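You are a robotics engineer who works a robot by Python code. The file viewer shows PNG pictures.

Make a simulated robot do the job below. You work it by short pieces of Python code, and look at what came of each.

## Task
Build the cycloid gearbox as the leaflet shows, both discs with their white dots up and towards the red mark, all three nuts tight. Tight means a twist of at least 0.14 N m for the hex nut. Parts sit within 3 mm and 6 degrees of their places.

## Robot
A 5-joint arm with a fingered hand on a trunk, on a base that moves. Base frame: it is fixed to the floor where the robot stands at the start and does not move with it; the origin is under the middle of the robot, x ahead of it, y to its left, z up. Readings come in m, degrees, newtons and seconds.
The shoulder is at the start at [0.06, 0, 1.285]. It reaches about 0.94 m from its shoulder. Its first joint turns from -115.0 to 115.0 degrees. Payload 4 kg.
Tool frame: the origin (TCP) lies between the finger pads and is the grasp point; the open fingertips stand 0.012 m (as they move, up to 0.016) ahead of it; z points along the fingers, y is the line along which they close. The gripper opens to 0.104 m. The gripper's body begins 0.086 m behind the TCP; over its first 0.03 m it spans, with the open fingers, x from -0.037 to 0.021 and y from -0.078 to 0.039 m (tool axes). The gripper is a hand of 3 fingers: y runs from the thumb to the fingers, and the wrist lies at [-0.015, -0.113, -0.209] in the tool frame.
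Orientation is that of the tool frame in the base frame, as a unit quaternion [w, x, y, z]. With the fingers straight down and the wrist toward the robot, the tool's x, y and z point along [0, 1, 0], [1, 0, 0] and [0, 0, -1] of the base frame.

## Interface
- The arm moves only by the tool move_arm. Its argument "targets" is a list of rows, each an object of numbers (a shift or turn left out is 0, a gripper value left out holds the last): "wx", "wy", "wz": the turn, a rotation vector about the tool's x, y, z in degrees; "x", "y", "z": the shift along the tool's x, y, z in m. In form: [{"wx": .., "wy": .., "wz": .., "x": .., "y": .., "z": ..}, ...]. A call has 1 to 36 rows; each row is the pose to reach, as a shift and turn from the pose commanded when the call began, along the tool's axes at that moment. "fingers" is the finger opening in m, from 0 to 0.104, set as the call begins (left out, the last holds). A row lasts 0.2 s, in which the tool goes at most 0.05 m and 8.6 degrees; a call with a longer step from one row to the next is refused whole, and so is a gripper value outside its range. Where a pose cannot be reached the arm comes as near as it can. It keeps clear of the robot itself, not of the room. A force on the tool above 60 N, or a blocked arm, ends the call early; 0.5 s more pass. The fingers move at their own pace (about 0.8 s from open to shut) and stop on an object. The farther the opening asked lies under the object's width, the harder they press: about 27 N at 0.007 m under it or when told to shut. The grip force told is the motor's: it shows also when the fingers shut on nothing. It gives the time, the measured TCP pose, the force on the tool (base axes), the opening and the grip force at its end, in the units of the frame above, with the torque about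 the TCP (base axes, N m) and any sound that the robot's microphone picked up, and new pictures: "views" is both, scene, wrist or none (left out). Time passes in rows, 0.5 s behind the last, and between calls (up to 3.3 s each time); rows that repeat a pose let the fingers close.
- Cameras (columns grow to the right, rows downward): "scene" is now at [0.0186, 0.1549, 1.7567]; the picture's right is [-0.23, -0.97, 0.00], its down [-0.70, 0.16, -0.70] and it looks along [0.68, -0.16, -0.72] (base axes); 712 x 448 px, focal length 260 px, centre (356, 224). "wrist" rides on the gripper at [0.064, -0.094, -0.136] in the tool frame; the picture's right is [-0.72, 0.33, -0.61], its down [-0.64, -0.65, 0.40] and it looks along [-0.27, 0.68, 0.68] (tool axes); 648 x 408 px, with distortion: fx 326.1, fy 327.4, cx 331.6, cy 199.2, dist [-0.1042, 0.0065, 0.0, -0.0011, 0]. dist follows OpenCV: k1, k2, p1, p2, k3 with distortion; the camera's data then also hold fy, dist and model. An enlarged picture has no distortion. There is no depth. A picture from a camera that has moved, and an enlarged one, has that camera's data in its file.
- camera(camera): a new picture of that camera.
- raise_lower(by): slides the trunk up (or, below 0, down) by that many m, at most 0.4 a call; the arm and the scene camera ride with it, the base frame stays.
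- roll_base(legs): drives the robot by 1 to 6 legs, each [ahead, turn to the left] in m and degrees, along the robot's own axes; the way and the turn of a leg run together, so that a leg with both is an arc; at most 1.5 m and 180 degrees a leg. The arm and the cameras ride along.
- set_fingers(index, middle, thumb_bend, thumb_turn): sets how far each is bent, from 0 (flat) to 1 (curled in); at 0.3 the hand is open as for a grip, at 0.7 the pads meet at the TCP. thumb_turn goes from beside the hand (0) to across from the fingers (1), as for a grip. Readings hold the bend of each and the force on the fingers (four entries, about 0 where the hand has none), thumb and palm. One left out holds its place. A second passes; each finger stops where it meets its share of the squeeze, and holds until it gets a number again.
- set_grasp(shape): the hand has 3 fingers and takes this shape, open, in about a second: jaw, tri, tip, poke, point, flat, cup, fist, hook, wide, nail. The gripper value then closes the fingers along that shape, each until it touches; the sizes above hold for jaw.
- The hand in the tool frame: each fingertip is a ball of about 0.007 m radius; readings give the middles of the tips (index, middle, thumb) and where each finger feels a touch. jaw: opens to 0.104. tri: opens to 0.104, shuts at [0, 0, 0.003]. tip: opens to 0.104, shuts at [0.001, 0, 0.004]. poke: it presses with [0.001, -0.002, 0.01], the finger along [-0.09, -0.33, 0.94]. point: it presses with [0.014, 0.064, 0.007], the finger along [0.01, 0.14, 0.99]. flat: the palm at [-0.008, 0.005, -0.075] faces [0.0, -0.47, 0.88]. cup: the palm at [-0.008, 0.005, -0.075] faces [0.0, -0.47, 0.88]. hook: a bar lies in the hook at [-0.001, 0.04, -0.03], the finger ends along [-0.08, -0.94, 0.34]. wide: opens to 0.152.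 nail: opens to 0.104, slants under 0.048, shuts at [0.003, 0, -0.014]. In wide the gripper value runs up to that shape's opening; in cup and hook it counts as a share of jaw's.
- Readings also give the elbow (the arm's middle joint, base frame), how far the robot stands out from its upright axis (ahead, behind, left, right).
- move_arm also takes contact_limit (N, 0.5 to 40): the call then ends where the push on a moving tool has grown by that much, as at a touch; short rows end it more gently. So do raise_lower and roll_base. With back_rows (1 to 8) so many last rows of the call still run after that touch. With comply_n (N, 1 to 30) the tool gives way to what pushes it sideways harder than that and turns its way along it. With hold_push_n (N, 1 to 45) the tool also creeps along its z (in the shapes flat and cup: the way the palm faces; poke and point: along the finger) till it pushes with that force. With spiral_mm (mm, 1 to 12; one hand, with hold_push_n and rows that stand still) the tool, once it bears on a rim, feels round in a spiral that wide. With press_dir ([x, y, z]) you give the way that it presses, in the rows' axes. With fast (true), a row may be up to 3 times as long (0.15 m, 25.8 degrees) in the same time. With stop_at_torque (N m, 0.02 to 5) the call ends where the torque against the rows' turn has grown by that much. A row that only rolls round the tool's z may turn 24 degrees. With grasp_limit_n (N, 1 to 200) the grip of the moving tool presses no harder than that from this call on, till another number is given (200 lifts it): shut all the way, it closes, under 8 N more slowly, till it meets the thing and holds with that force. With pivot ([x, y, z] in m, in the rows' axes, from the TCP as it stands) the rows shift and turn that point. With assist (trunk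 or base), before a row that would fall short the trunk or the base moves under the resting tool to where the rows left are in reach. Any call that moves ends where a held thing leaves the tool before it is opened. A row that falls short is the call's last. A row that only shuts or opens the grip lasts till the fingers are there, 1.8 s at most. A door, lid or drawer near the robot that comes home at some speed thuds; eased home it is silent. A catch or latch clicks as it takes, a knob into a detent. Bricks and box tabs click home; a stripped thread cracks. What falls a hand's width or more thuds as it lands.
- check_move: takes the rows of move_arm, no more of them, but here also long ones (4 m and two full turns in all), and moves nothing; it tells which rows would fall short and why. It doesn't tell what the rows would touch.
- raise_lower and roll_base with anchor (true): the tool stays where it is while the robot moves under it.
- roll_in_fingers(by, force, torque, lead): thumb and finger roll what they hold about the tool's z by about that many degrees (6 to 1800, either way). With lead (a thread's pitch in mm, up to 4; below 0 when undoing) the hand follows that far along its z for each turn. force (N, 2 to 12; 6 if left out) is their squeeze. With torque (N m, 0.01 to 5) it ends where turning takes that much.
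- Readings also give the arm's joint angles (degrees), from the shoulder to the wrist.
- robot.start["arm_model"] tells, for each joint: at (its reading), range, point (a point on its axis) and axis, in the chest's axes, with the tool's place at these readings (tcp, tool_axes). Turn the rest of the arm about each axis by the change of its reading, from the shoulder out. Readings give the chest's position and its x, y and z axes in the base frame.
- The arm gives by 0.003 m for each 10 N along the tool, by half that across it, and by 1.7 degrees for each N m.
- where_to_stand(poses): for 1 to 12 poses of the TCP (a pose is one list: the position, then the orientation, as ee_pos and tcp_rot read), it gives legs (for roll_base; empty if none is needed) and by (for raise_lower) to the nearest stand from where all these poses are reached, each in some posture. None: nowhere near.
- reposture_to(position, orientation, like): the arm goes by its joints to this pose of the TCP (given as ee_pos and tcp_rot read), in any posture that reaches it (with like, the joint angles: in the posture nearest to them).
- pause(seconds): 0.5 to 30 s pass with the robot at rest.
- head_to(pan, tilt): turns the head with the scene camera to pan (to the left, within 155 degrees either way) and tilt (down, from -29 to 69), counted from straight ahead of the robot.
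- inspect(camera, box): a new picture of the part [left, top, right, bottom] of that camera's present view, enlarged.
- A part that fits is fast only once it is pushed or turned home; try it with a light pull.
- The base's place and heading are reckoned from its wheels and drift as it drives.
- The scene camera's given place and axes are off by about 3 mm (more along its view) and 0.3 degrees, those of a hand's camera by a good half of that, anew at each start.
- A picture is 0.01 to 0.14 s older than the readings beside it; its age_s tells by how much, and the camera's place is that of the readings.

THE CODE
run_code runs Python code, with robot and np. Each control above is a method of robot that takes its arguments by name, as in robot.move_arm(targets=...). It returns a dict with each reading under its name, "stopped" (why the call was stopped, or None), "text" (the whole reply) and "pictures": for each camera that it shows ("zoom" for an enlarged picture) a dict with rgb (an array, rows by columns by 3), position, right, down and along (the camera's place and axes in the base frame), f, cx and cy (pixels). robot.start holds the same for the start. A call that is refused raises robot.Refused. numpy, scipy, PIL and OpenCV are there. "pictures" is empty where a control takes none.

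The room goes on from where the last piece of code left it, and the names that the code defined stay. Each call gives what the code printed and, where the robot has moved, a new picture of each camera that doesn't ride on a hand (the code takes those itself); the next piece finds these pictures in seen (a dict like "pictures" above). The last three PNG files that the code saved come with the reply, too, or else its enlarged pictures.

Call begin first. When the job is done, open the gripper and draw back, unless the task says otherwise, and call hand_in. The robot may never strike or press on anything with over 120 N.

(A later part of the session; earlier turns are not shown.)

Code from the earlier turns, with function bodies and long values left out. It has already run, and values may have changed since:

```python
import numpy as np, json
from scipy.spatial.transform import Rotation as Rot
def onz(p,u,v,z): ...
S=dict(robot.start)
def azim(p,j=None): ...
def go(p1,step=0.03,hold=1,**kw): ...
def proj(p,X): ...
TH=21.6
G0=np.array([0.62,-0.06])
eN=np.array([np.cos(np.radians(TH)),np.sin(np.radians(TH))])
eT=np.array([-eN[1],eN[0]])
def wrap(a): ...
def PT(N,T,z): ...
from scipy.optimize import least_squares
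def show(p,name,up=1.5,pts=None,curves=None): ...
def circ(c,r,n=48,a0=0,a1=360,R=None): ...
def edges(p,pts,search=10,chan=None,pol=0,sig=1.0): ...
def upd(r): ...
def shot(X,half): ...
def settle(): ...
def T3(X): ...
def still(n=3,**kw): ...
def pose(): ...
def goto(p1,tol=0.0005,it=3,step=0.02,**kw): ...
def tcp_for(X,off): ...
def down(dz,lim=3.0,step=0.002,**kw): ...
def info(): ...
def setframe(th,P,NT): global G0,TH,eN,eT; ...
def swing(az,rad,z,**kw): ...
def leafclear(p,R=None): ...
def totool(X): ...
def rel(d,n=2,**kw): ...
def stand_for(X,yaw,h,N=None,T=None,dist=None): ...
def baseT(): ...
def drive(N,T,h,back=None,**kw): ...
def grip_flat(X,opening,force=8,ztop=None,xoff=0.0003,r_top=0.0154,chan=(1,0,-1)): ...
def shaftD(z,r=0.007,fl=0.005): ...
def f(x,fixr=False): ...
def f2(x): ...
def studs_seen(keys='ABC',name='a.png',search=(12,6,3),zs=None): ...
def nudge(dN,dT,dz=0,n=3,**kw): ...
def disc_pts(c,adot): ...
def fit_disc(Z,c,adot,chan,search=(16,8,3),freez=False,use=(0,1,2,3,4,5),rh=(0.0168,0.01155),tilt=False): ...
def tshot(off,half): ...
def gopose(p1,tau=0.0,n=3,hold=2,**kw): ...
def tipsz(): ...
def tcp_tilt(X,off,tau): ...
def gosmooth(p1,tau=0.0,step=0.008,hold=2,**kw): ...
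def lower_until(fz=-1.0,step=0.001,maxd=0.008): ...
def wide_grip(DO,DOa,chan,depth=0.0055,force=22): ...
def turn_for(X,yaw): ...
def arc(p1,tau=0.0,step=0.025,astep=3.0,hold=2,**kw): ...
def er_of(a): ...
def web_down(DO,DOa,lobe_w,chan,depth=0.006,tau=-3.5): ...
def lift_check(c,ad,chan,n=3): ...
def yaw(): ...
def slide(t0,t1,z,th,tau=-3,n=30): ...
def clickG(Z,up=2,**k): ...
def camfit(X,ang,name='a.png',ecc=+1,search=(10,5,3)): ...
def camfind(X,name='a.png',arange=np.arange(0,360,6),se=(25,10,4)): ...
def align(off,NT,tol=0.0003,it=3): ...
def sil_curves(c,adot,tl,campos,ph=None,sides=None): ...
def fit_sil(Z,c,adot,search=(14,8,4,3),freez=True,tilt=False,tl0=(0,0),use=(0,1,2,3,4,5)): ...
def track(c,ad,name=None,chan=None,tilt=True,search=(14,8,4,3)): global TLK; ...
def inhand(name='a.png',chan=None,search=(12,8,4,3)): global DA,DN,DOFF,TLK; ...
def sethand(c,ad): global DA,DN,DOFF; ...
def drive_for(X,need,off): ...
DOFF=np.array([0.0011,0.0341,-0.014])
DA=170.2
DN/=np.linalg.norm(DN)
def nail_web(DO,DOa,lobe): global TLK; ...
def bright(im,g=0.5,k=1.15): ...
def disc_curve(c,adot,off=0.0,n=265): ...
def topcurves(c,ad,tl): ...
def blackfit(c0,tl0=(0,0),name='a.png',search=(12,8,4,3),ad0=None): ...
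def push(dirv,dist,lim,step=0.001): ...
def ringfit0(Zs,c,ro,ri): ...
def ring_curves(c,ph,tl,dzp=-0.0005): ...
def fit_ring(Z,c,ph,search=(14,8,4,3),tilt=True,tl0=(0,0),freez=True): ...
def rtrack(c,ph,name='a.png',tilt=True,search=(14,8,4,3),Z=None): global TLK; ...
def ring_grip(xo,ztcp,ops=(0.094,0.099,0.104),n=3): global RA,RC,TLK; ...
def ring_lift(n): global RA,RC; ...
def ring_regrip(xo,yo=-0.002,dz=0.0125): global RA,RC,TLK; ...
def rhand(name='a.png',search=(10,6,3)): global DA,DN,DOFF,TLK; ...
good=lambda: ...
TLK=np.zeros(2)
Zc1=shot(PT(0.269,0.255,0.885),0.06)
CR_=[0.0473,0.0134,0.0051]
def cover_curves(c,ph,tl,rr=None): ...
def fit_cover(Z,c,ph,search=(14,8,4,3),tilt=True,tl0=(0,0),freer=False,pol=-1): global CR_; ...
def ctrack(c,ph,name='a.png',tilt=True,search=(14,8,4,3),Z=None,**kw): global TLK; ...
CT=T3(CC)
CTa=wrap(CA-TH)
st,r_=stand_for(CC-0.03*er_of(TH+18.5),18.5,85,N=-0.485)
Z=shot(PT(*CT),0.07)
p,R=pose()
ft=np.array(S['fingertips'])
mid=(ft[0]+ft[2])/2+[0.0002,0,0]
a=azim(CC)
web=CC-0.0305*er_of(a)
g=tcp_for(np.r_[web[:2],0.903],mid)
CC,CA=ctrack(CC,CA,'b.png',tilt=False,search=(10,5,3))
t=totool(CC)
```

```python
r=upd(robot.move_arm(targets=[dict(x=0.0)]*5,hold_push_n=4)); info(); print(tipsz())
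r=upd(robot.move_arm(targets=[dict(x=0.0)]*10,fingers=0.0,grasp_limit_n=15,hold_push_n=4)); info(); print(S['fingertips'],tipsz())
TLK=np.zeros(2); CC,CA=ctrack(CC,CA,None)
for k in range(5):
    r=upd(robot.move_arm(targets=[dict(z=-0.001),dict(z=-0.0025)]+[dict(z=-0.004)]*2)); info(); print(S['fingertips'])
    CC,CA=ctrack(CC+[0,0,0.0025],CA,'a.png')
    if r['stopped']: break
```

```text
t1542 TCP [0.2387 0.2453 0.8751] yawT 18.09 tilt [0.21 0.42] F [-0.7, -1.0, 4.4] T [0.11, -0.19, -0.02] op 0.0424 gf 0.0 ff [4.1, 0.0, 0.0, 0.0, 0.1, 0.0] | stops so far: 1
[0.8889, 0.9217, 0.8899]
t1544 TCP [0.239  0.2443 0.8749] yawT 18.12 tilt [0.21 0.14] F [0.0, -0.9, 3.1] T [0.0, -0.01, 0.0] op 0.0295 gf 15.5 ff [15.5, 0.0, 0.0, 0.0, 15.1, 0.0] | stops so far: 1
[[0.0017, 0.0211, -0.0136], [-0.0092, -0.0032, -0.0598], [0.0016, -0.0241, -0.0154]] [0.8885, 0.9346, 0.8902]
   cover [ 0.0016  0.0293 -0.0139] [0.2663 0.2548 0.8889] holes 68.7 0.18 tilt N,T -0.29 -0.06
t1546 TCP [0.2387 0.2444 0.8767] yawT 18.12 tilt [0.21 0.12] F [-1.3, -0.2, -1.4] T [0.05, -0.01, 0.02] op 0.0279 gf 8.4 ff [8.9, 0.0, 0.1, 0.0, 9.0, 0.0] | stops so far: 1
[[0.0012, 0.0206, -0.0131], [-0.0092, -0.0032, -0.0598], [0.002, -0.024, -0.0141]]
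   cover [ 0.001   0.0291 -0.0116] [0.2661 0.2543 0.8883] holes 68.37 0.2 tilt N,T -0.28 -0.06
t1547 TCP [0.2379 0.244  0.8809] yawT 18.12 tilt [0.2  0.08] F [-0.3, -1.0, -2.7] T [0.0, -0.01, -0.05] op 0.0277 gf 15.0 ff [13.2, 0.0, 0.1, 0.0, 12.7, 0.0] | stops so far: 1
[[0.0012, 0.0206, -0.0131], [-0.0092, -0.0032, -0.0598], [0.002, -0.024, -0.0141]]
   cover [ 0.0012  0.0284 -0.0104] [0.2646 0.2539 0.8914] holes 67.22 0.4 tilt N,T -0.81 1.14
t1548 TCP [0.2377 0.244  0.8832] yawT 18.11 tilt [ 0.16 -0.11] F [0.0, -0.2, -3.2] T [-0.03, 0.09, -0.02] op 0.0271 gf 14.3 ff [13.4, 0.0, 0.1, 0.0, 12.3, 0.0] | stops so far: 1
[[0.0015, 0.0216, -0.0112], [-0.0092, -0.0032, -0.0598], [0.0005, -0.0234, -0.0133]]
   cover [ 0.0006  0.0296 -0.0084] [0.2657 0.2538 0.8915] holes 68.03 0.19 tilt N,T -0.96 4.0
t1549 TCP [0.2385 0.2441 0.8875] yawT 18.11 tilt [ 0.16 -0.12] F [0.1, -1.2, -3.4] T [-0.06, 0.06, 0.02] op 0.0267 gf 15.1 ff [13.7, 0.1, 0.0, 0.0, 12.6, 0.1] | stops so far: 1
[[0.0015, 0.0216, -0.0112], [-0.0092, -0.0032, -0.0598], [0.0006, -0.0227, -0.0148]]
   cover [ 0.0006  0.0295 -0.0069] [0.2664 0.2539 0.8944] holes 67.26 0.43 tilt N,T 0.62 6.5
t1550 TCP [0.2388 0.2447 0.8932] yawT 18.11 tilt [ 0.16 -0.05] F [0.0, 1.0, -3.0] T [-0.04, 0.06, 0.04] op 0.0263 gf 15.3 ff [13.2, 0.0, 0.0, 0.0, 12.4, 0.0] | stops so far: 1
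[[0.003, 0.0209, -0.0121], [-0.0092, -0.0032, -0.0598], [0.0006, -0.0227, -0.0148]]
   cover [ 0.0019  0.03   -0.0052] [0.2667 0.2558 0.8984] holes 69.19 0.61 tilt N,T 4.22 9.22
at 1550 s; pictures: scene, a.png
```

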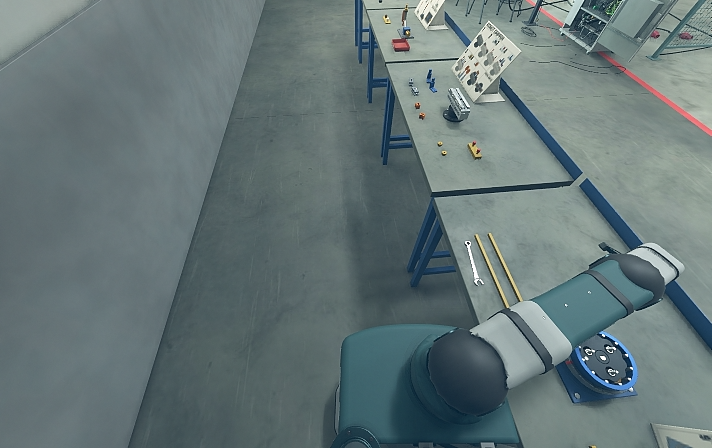

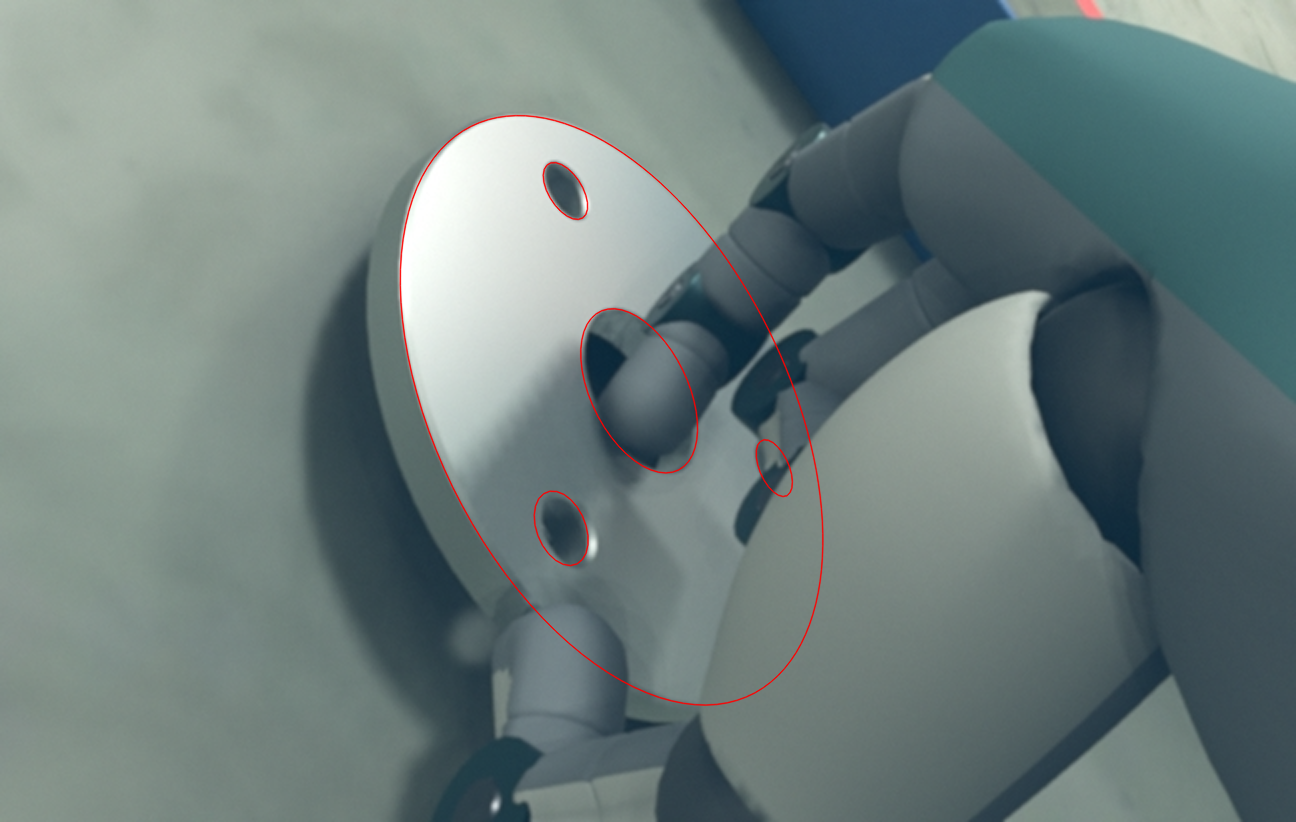

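```python
r=down(0.02,lim=5,step=0.002); info(); r=still(4,fingers=0.04); 
r=down(0.004,lim=2,step=0.001); r=upd(robot.move_arm(targets=[dict(x=0.0)]*4,hold_push_n=4)); info()
r=upd(robot.move_arm(targets=[dict(x=0.0)]*8,fingers=0.0,grasp_limit_n=27,hold_push_n=4)); info(); print(S['fingertips'],tipsz())
TLK=np.zeros(2); CC,CA=ctrack(np.r_[CC[:2],0.8889],CA,'b.png',search=(20,10,5,3)); sethand(CC,CA)
z0=pose()[0][2]
rel([0,0,-0.003],3); info()
g=tcp_for(PT(0.13,0.265,0.9),DOFF); g[2]=z0+0.002; r=arc(g,step=0.012,hold=1); info()
p,R=pose(); CC,CA=ctrack(p+R@DOFF,yaw()+DA,'a.png',search=(20,10,5,3))
```

```text
t1552 TCP [0.2389 0.2446 0.8792] yawT 18.02 tilt [0.25 0.13] F [-0.4, -0.1, 0.7] T [0.02, -0.05, -0.05] op 0.0283 gf 12.8 ff [15.3, 0.0, 0.0, 0.0, 10.8, 0.1] | stops so far: 1
stopped in row 10: touch
t1556 TCP [0.2388 0.2443 0.8756] yawT 18.07 tilt [0.23 0.45] F [-1.1, -1.5, 3.3] T [0.05, -0.14, -0.01] op 0.0403 gf 0.0 ff [3.8, 0.0, 0.0, 0.1, 0.0, 0.0] | stops so far: 1
t1558 TCP [0.2383 0.2449 0.8755] yawT 18.09 tilt [0.24 0.04] F [0.9, -0.6, 3.1] T [0.0, 0.05, -0.02] op 0.0292 gf 27.0 ff [23.6, 0.1, 0.0, 0.0, 22.8, 0.1] | stops so far: 1
[[0.0015, 0.0203, -0.014], [-0.0088, -0.0038, -0.0572], [0.0013, -0.0241, -0.0148]] [0.8895, 0.9327, 0.8903]
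   cover [ 0.0015  0.0295 -0.014 ] [0.2658 0.2555 0.8895] holes 69.77 0.22 tilt N,T -0.25 -0.11
t1559 TCP [0.2381 0.2441 0.8759] yawT 18.08 tilt [ 0.21 -0.02] F [0.8, 0.9, -1.1] T [-0.03, 0.11, 0.04] op 0.0283 gf 26.9 ff [23.4, 0.1, 0.0, 0.0, 22.3, 0.0] | stops so far: 1
t1562 TCP [0.1037 0.2522 0.8762] yawT 22.65 tilt [0.12 0.18] F [-0.4, -0.7, -1.9] T [0.01, 0.0, -0.04] op 0.0271 gf 26.9 ff [23.5, 0.0, 0.0, 0.0, 21.8, 0.0] | stops so far: 1
   cover [ 0.0014  0.0294 -0.0124] [0.1303 0.2648 0.8887] holes 74.53 0.13 tilt N,T -0.21 0.04
at 1562 s; pictures: scene, b.png, a.png
```

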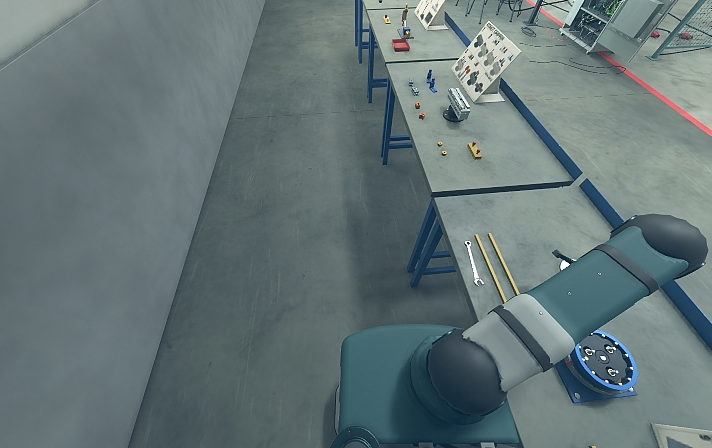

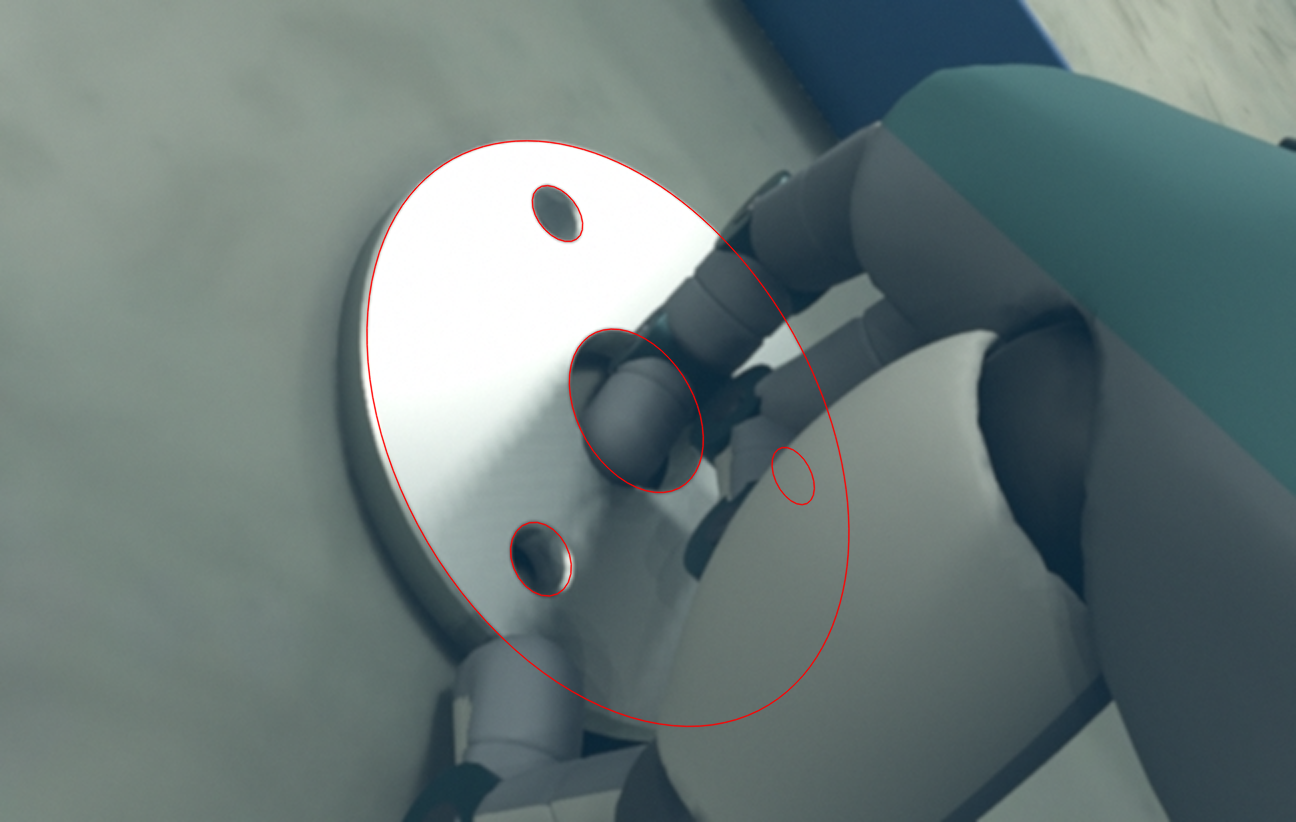

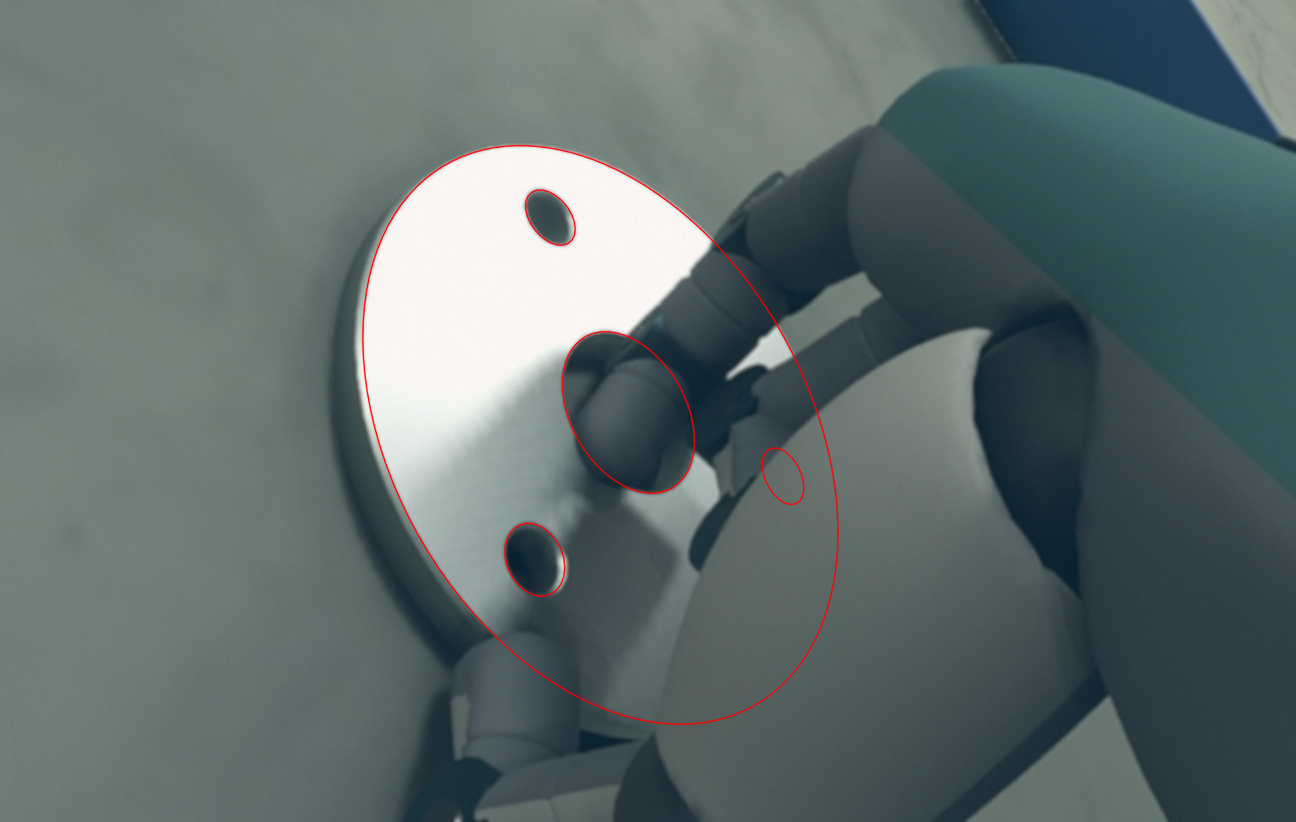

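```python
sethand(CC,CA); z1=pose()[0][2]
g=tcp_for(PT(-0.015,0.27,0.9),DOFF); g[2]=z1; r=arc(g,step=0.012,hold=1); info()
r=still(4,fingers=0.04); r=down(0.005,lim=2,step=0.001); r=upd(robot.move_arm(targets=[dict(x=0.0)]*5,hold_push_n=5)); info()
r=upd(robot.move_arm(targets=[dict(x=0.0)]*8,fingers=0.0,grasp_limit_n=27,hold_push_n=5)); info(); print(S['fingertips'],tipsz())
p,R=pose(); CC,CA=ctrack(np.r_[(p+R@DOFF)[:2],0.8889],yaw()+DA,'b.png',search=(20,10,5,3))
for k in range(4):
    r=upd(robot.move_arm(targets=[dict(z=-0.001),dict(z=-0.0025)]+[dict(z=-0.004)]*2)); info(); print(S['fingertips'])
    CC,CA=ctrack(CC+[0,0,0.0025],CA,'a.png')
    if r['stopped']: break
```

```text
t1566 TCP [-0.0392  0.2539  0.8776] yawT 29.32 tilt [-0.14  0.08] F [0.2, 0.6, -2.3] T [0.02, 0.01, -0.05] op 0.0272 gf 27.6 ff [24.2, 0.0, 0.1, 0.0, 22.2, 0.1] | stops so far: 1
t1570 TCP [-0.04    0.254   0.8757] yawT 29.39 tilt [-0.11  0.38] F [-1.5, -0.6, 5.6] T [0.14, -0.14, -0.01] op 0.0406 gf 0.1 ff [5.3, 0.0, 0.1, 0.0, 0.1, 0.0] | stops so far: 1
t1572 TCP [-0.0384  0.2534  0.8749] yawT 29.17 tilt [-0.13  0.05] F [-0.1, 0.5, 5.1] T [0.05, 0.0, -0.11] op 0.0284 gf 27.5 ff [27.5, 0.0, 0.0, 0.1, 24.7, 0.0] | stops so far: 1
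[[0.0066, 0.0212, -0.015], [-0.009, -0.0029, -0.0579], [-0.0002, -0.0224, -0.0152]] [0.8899, 0.9328, 0.8901]
   cover [ 0.0062  0.0291 -0.0135] [-0.016   0.2731  0.8885] holes 89.21 0.12 tilt N,T -0.14 -0.09
t1573 TCP [-0.0395  0.2534  0.8759] yawT 29.43 tilt [-0.23 -0.21] F [0.7, 1.0, -3.5] T [-0.04, 0.01, 0.04] op 0.0276 gf 27.2 ff [22.7, 0.0, 0.0, 0.0, 22.5, 0.1] | stops so far: 1
[[0.0057, 0.0207, -0.0128], [-0.0082, -0.0023, -0.0595], [0.001, -0.0241, -0.0134]]
   cover [ 0.0065  0.029  -0.0128] [-0.0174  0.2734  0.8886] holes 88.46 0.11 tilt N,T -0.34 0.22
t1574 TCP [-0.0409  0.2543  0.8803] yawT 29.44 tilt [-0.2  -0.31] F [0.1, 1.4, -2.0] T [0.0, 0.02, 0.02] op 0.0267 gf 27.1 ff [22.8, 0.0, 0.0, 0.1, 22.7, 0.0] | stops so far: 1
[[0.0057, 0.0207, -0.0128], [-0.0082, -0.0023, -0.0595], [0.0046, -0.024, -0.0143]]
   cover [ 0.0062  0.0294 -0.0113] [-0.0183  0.2742  0.8914] holes 86.22 0.13 tilt N,T -0.12 2.61
t1575 TCP [-0.0396  0.2537  0.8833] yawT 29.37 tilt [-0.2  -0.31] F [0.5, 1.3, -3.1] T [-0.1, 0.05, 0.0] op 0.0266 gf 27.1 ff [22.3, 0.2, 0.0, 0.1, 22.6, 0.0] | stops so far: 1
[[0.0055, 0.0209, -0.0121], [-0.0082, -0.0023, -0.0595], [0.0047, -0.0242, -0.0137]]
   cover [ 0.0059  0.0297 -0.0098] [-0.0166  0.2734  0.893 ] holes 83.14 0.11 tilt N,T 0.7 5.25
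t1576 TCP [-0.0391  0.2537  0.8883] yawT 29.34 tilt [-0.17 -0.33] F [-0.1, 0.4, -3.6] T [-0.07, 0.09, 0.02] op 0.0266 gf 27.0 ff [22.9, 0.1, 0.0, 0.0, 21.8, 0.0] | stops so far: 1
[[0.0029, 0.0213, -0.0137], [-0.0082, -0.0023, -0.0595], [0.0064, -0.0236, -0.0148]]
   cover [0.001  0.0346 0.0001] [-0.0095  0.2714  0.8879] holes 89.73 1.2 tilt N,T 5.8 1.06
at 1576 s; pictures: scene, b.png, a.png
```

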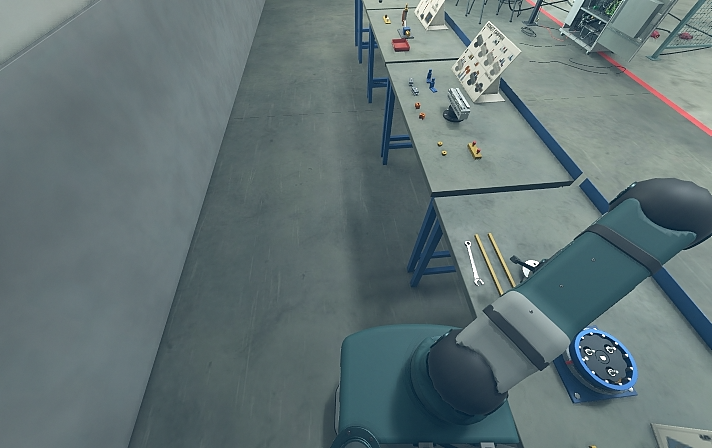

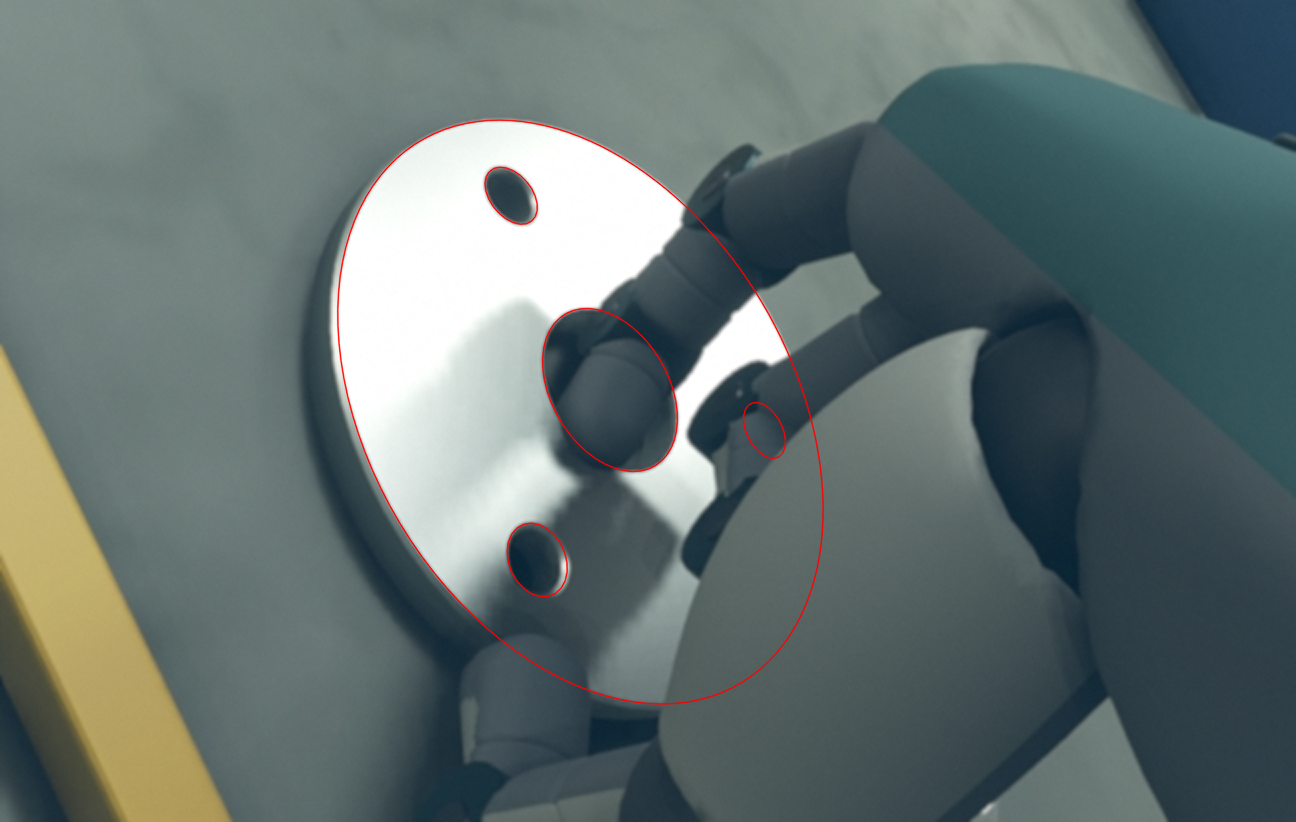

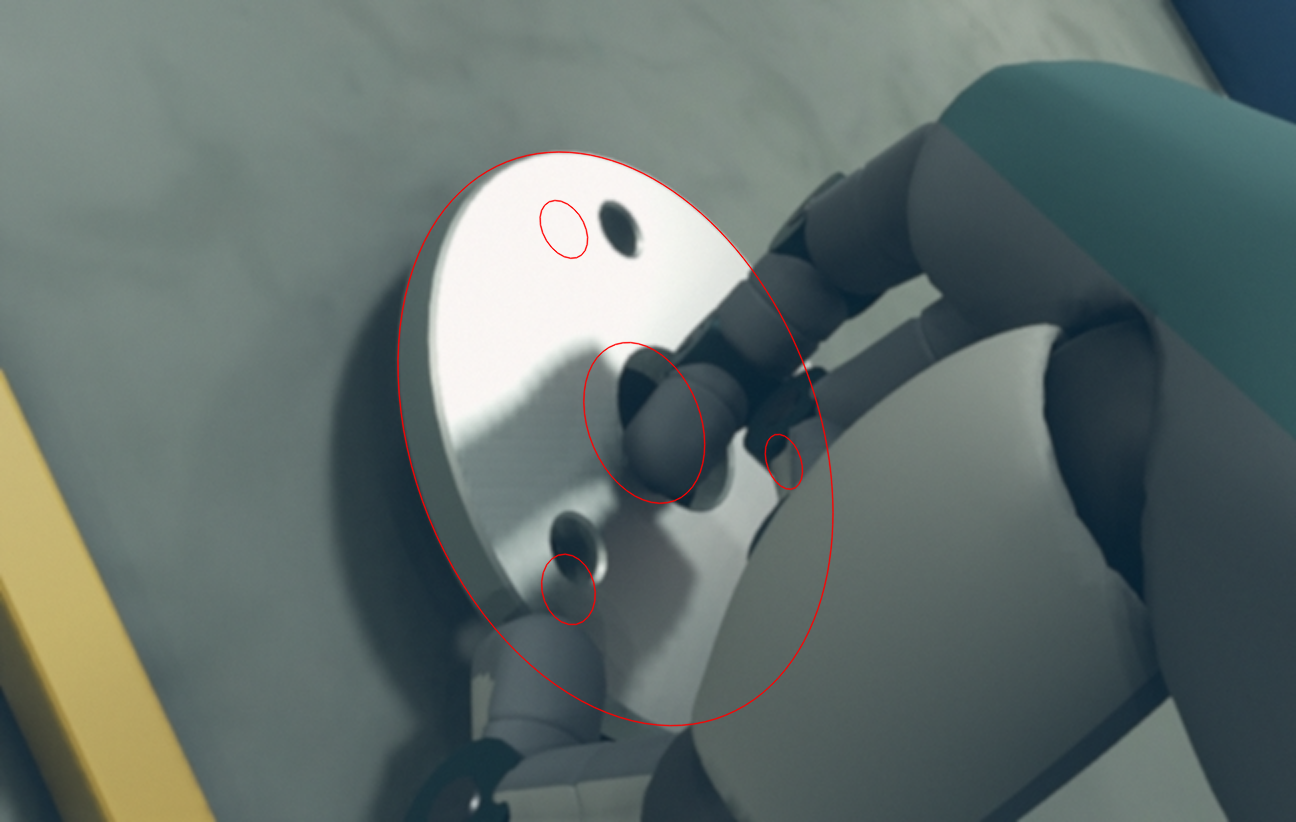

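```python
Z=shot(np.array(PT(-0.0166,0.2734,0.893))+[0,0,0.0025],0.06)
def cover_pnp(Z,cen,h1,h2,c0,a0,up=2):
    def f(x):
        Rm=Rot.from_rotvec([x[4],x[5],0]).as_matrix(); P=np.array([[0,0,0],0.034*er_of(x[3]),0.034*er_of(x[3]+120)])@Rm.T+x[:3]
        return np.r_[(proj(Z,P)-np.array([cen,h1,h2])/up).ravel(),(x[2]-c0[2])*50]
    s=least_squares(f,np.r_[c0,a0,0,0],x_scale=[1e-3,1e-3,1e-3,1,.01,.01]); return s.x[:3],s.x[3],np.degrees(s.x[4:])
c0,a0,TLK=cover_pnp(Z,(677,428),(620,229),(578,548),PT(-0.0166,0.2734,0.897),TH+80); print(T3(c0),a0-TH,TLK)
CC,CA=ctrack(c0,a0,'a.png',Z=Z,search=(8,5,3))
P=cover_curves(CC,CA,np.radians(TLK))[0]; print('rim top z range',P[:,2].min(),P[:,2].max(),tipsz())
```

```text
[-0.0145  0.268   0.8978] 73.91228054913624 [1.70000635 8.81870085]
   cover [ 0.0003  0.0291 -0.0093] [-0.0139  0.2682  0.8974] holes 73.17 0.45 tilt N,T 2.29 6.04
rim top z range 0.8920661058953605 0.9027133100898792 [0.9018, 0.9478, 0.9032]
at 1576 s; pictures: a.png
```

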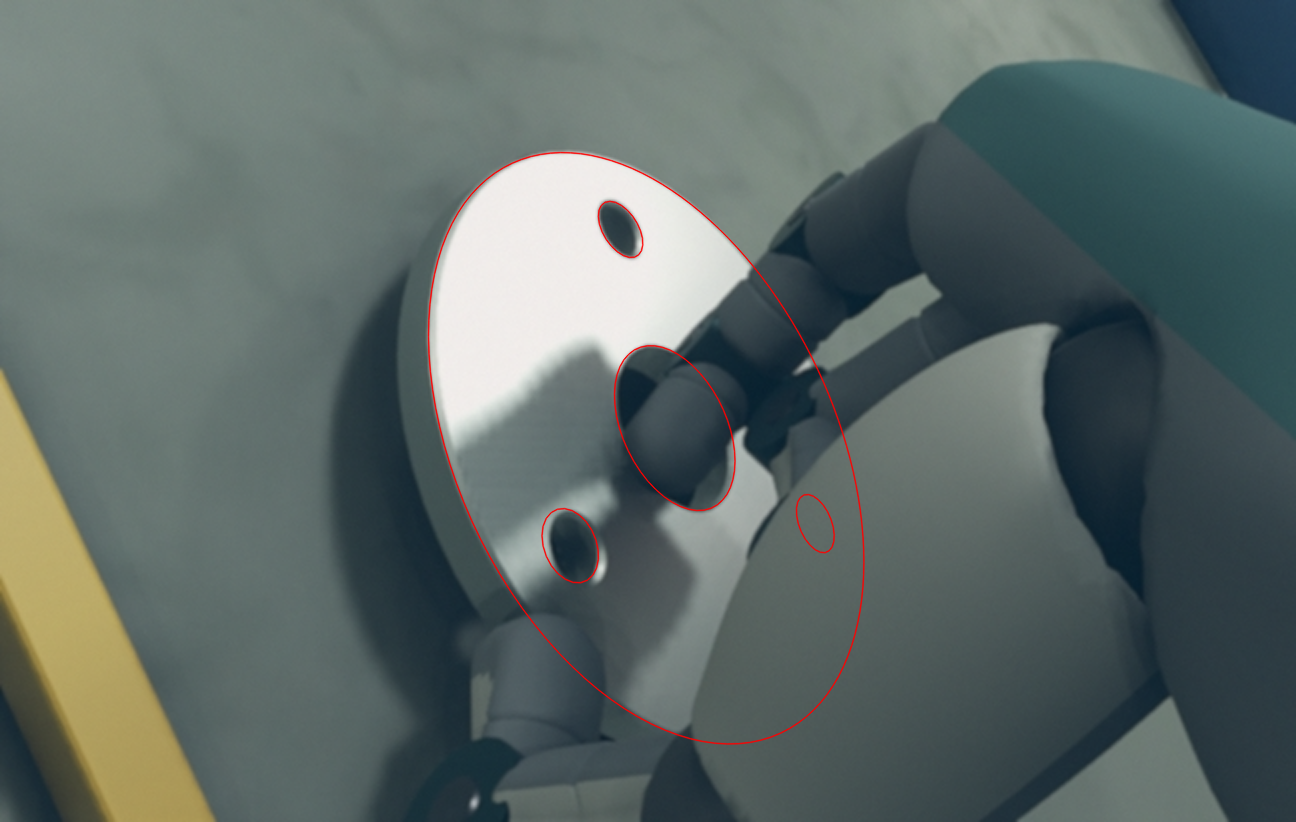

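```python
sethand(CC,CA); TAU=-7
g=tcp_tilt(PT(-0.045,0.266,0.906),DOFF,TAU); r=arc(g,TAU,step=0.006,hold=0); info()
if not r['stopped']:
    g=tcp_tilt(PT(-0.13,0.26,0.906),DOFF,TAU); r=arc(g,TAU,step=0.008,hold=1); info()
if not r['stopped']:
    r=down(0.01,lim=2.5,step=0.001); info(); lower_until(-0.8,maxd=0.004)
    still(5,fingers=0.04); r=down(-0.03,lim=4,step=0.004); 
p,R=pose(); arc(PT(-0.115,0.26,0.975)); settle(); upd(robot.set_grasp(shape='tri')); still(3,fingers=0.07)
Z=shot(PT(-0.125,0.26,0.90),0.07); show(Z,'a.png',up=2)
```

```text
t1577 TCP [-0.0699  0.2518  0.8942] yawT 30.49 tilt [0.17 7.04] F [-0.1, -1.4, -4.3] T [-0.1, 0.06, 0.01] op 0.0264 gf 27.2 ff [22.9, 0.0, 0.0, 0.0, 22.6, 0.0] | stops so far: 1
t1581 TCP [-0.1523  0.2438  0.8931] yawT 35.67 tilt [-0.2   7.13] F [-0.5, 0.1, -5.3] T [-0.1, 0.09, -0.01] op 0.0263 gf 26.9 ff [25.5, 0.0, 0.1, 0.0, 22.6, 0.0] | stops so far: 1
t1582 TCP [-0.1513  0.2433  0.8903] yawT 35.66 tilt [-0.29  7.04] F [0.4, -0.6, -2.9] T [-0.16, 0.08, 0.02] op 0.0266 gf 27.5 ff [26.0, 0.0, 0.1, 0.1, 23.4, 0.1] | stops so far: 1
stopped in row 5: touch
t1583 TCP [-0.1516  0.243   0.8901] yawT 35.66 tilt [-0.3   6.94] F [1.9, -0.8, 0.8] T [-0.16, 0.09, 0.0] op 0.0269 gf 27.5 ff [28.7, 0.0, 0.1, 0.0, 24.7, 0.0] | stops so far: 1
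at 1592 s; pictures: scene, a.png
```

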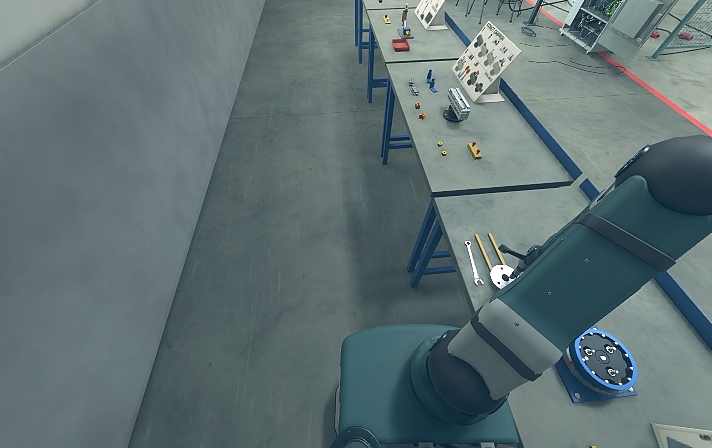

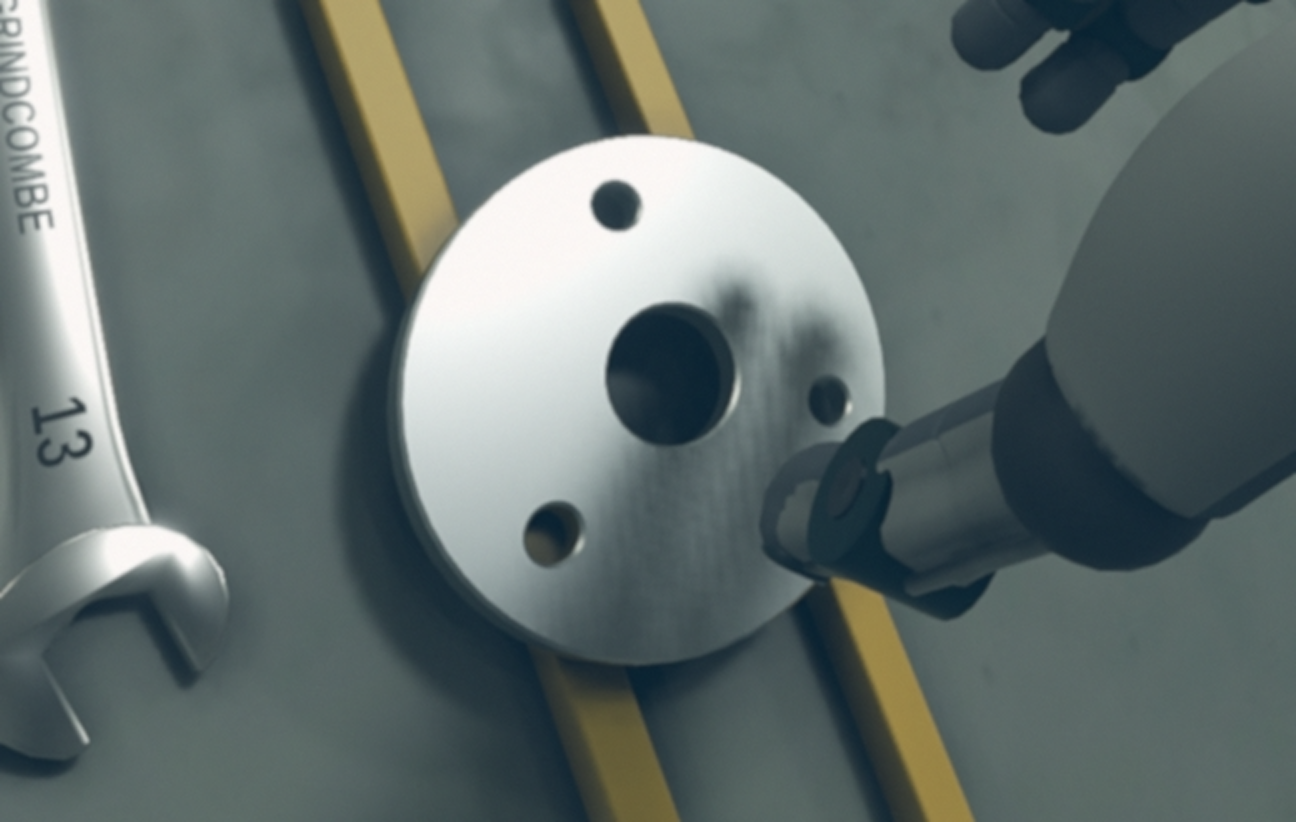

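```python
c0,a0,TLK=cover_pnp(Z,(673,373),(617,205),(555,534),PT(-0.128,0.26,0.9005),TH+80)
CC,CA=ctrack(c0,a0,'a.png',Z=Z,search=(8,5,3),tilt=False)
y1=wrap(azim(CC+0.03*er_of(azim(CC)))-TH); y2=y1-(wrap(CA-TH)-30); print('pick yaw',y1,'final yaw',y2,'drive',drive_for(PT(0,0,0.96),y2,[0,-0.0305,0]),baseT())
```

```text
cover [ 0.0068 -0.0106  0.0744] [-0.1287  0.2608  0.9008] holes 87.91 0.17 tilt N,T 0.0 0.0
pick yaw 35.45337652396506 final yaw -22.452836865670974 drive 0.18900000000000072 (array([-0.49086723, -0.07132854]), np.float64(84.54098472924113))
at 1592 s; pictures: a.png
```

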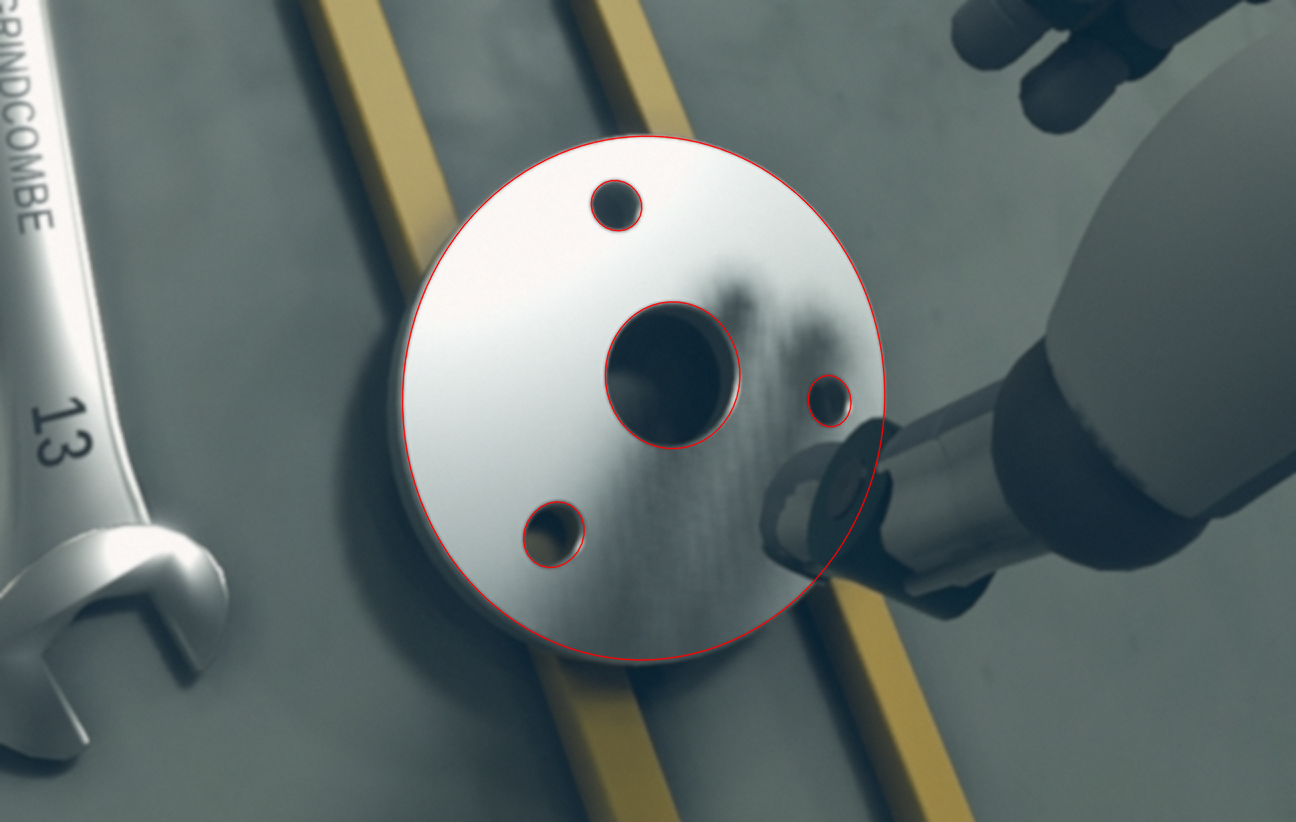

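```python
still(4,fingers=0.043); th=np.array(S['fingertips'][2]); print(S['fingertips']); tau=-3.0
X=CC+0.0015*er_of(azim(CC))
arc(tcp_tilt(X+[0,0,0.03],th,tau),tau); g=tcp_tilt(X+[0,0,0.014],th,tau); gopose(g,tau); gopose(g,tau,n=1); settle()
TLK=np.zeros(2); CC,CA=ctrack(CC,CA,None,tilt=False,search=(8,5,3)); p,R=pose(); d=CC+0.0015*er_of(azim(CC))-(p+R@th); print('corr',d.round(4)); d[2]=0; rel(R.T@d,3)
p,R=pose(); r=down((p+R@th)[2]-(CC[2]-0.0092),lim=2,step=0.0015); info(); print(tipsz(),CC[2],S.get('touch'))
CC,CA=ctrack(CC,CA,'b.png',tilt=False,search=(8,5,3))
```

```text
[[0.0078, 0.0282, 0.0048], [-0.0093, 0.0281, 0.0028], [-0.0008, -0.0288, 0.003]]
   cover [-0.001  -0.0311  0.0165] [-0.129   0.2612  0.9009] holes 88.1 0.24 tilt N,T 0.0 0.0
corr [ 0.0002 -0.0001 -0.0136]
t1601 TCP [-0.1042  0.2784  0.8963] yawT 35.60 tilt [-0.03  3.28] F [-0.2, -0.3, -0.1] T [-0.01, -0.01, -0.03] op 0.0431 gf 0.2 ff [0.0, 0.0, 0.0, 0.0, 0.1, 0.1] | stops so far: 1
[0.8932, 0.8952, 0.8917] 0.900899590281973 [[0.0022, 0.0171, -0.0065], None, [-0.001, -0.018, -0.0073]]
   cover [-0.0002 -0.0305 -0.0059] [-0.1291  0.2603  0.9004] holes 88.38 0.28 tilt N,T 0.0 0.0
at 1601 s; pictures: scene, b.png
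```

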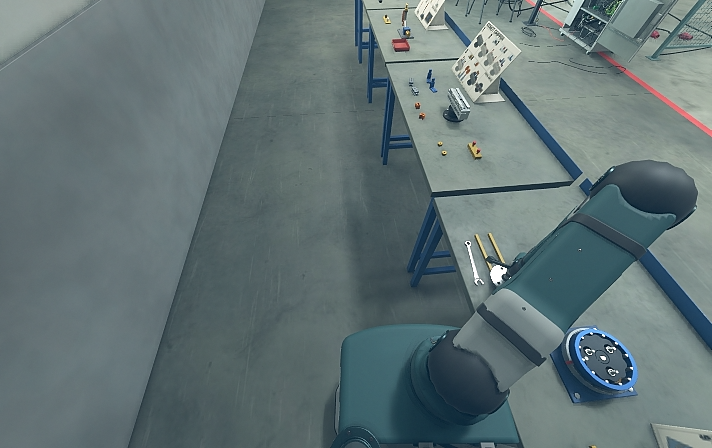

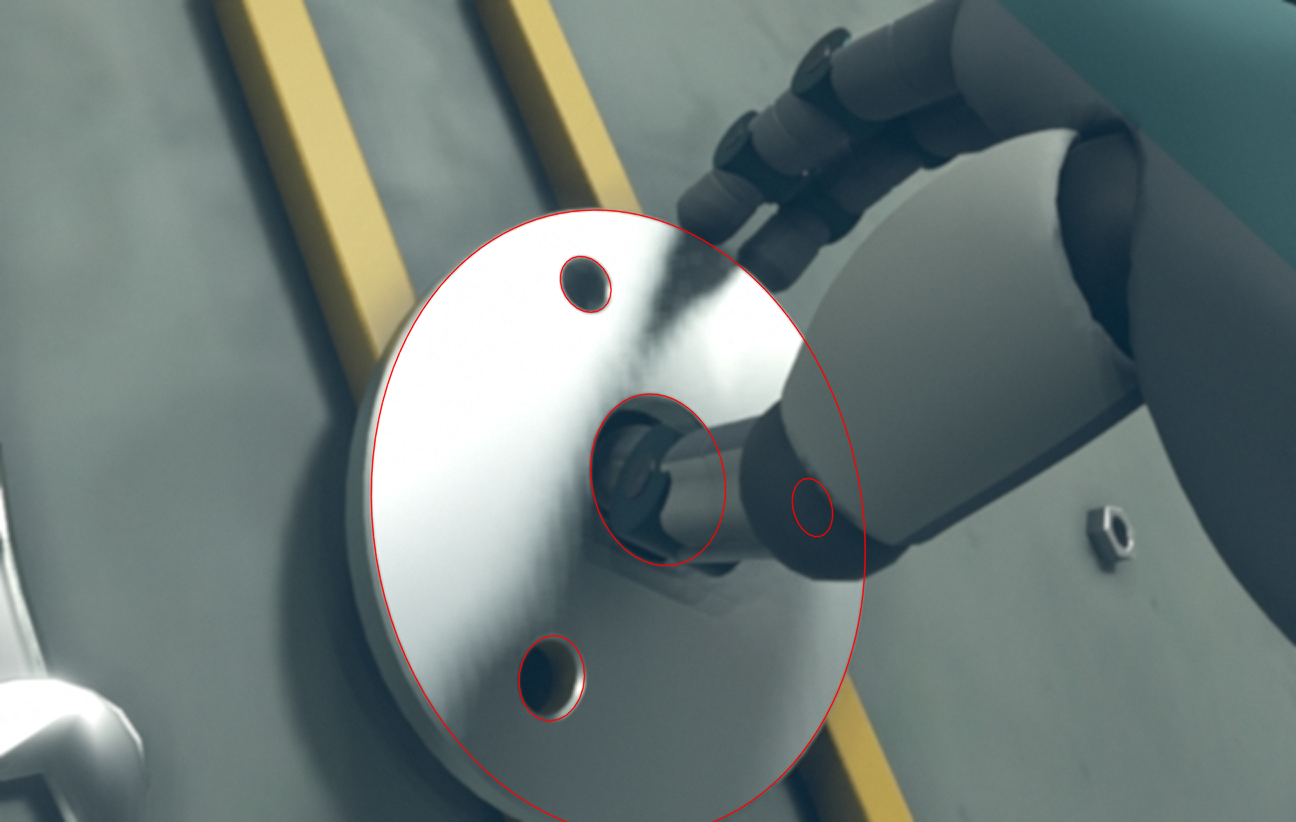

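```python
def chand(name='a.png',search=(10,6,3)):
    global DOFF,DA,DN,TLK
    p,R=pose(); n=R@DN; TLK=np.degrees([-n[1],n[0]])
    Z=shot(p+R@DOFF,0.06); c,ad,e,cv,tl=fit_cover(Z,p+R@DOFF,yaw()+DA,search=search,tilt=True,tl0=TLK); TLK=tl
    DOFF=totool(c); DA=wrap(ad-yaw()); DN=R.T@Rot.from_rotvec(np.radians(np.r_[tl,0])).as_matrix()[:,2]
    print('  inhand',DOFF.round(4),'holes rel',round(DA,2),'n',np.degrees(DN[:2]).round(2),'| world',T3(c),'holes',round(wrap(ad-TH),2),'tilt about N,T',round(tl@eN,2),round(tl@eT,2),round(e,2))
    if name: show(Z,name,up=2,curves=cv)
    return c,ad,tl
r=still(8,fingers=0.0,grasp_limit_n=200); info(); print(S['fingertips'],S.get('touch'),tipsz()); CC,CA=ctrack(CC,CA,None)
for k in range(3):
    p,R=pose(); u=R.T@[0,0,1.0]
    r=upd(robot.move_arm(targets=[dict(zip('xyz',map(float,u*d))) for d in (0.001,0.0025,0.004,0.004,0.004)])); info(); print(S['fingertips'],S.get('touch'))
    CC,CA=ctrack(CC+[0,0,0.003],CA,None)
    if r['stopped']: break
sethand(CC,CA); c,ad,tl=chand('a.png')
```

```text
t1604 TCP [-0.104   0.2782  0.8962] yawT 35.55 tilt [0.   3.46] F [0.6, 0.1, 0.0] T [0.06, -0.05, 0.0] op 0.0256 gf 27.3 ff [12.5, 11.2, 0.1, 0.0, 23.6, 0.0] | stops so far: 1
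[[0.0089, 0.0186, 0.0037], [-0.01, 0.0187, 0.0031], [0.0, -0.0232, 0.0034]] [[0.0082, 0.0142, 0.0028], [-0.0086, 0.015, 0.003], [0.0, -0.0188, 0.0011]] [0.8936, 0.8942, 0.8914]
   cover [ 0.0005 -0.0312 -0.0078] [-0.13    0.2602  0.902 ] holes 86.9 0.26 tilt N,T 0.02 -0.02
t1605 TCP [-0.104   0.2792  0.9009] yawT 35.46 tilt [0.07 3.35] F [0.2, 0.9, -0.9] T [-0.07, 0.05, -0.12] op 0.0155 gf 26.9 ff [18.6, 3.8, 0.1, 0.0, 21.5, 0.0] | stops so far: 1
[[0.0076, 0.0124, 0.0036], [-0.0092, 0.0056, -0.0004], [-0.0001, -0.0114, 0.0011]] [[0.0089, 0.0199, -0.0165], [-0.0089, 0.0209, -0.0156], [-0.0002, -0.0103, -0.0079]]
   cover [ 0.0031 -0.0337 -0.0098] [-0.1336  0.2619  0.9088] holes 95.02 1.28 tilt N,T 1.14 10.68
t1606 TCP [-0.1043  0.2783  0.9049] yawT 35.55 tilt [0.01 3.18] F [0.4, 0.9, -1.0] T [-0.09, 0.12, -0.02] op 0.0089 gf 26.8 ff [17.3, 0.1, 0.0, 0.1, 16.8, 0.0] | stops so far: 1
[[0.0093, 0.0059, 0.0025], [-0.0096, 0.0017, -0.0006], [-0.0006, -0.0044, -0.0011]] [[0.0103, 0.0201, -0.0316], None, [0.0019, -0.012, -0.0237]]
   cover [ 0.0038 -0.0338 -0.0108] [-0.1344  0.2614  0.9138] holes 96.93 1.54 tilt N,T 3.66 13.79
t1608 TCP [-0.104   0.2788  0.9082] yawT 35.55 tilt [-0.01  3.29] F [0.3, -0.7, -3.4] T [0.01, -0.02, 0.02] op 0.0089 gf 26.9 ff [17.1, 0.1, 0.1, 0.0, 19.0, 0.0] | stops so far: 1
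[[0.0086, 0.0044, 0.001], [-0.0098, 0.0007, -0.0017], [-0.0006, -0.0044, -0.0011]] [[0.0106, 0.0204, -0.0344], None, [0.0014, -0.0112, -0.0224]]
   cover [ 0.0021 -0.0359 -0.0105] [-0.1349  0.2594  0.9167] holes 88.56 1.85 tilt N,T 7.32 11.96
  inhand [-0.     -0.0346 -0.0062] holes rel 54.99 n [-12.74   6.7 ] | world [-0.1323  0.2585  0.9124] holes 90.54 tilt about N,T 8.39 10.34 1.42
at 1608 s; pictures: scene, a.png
```

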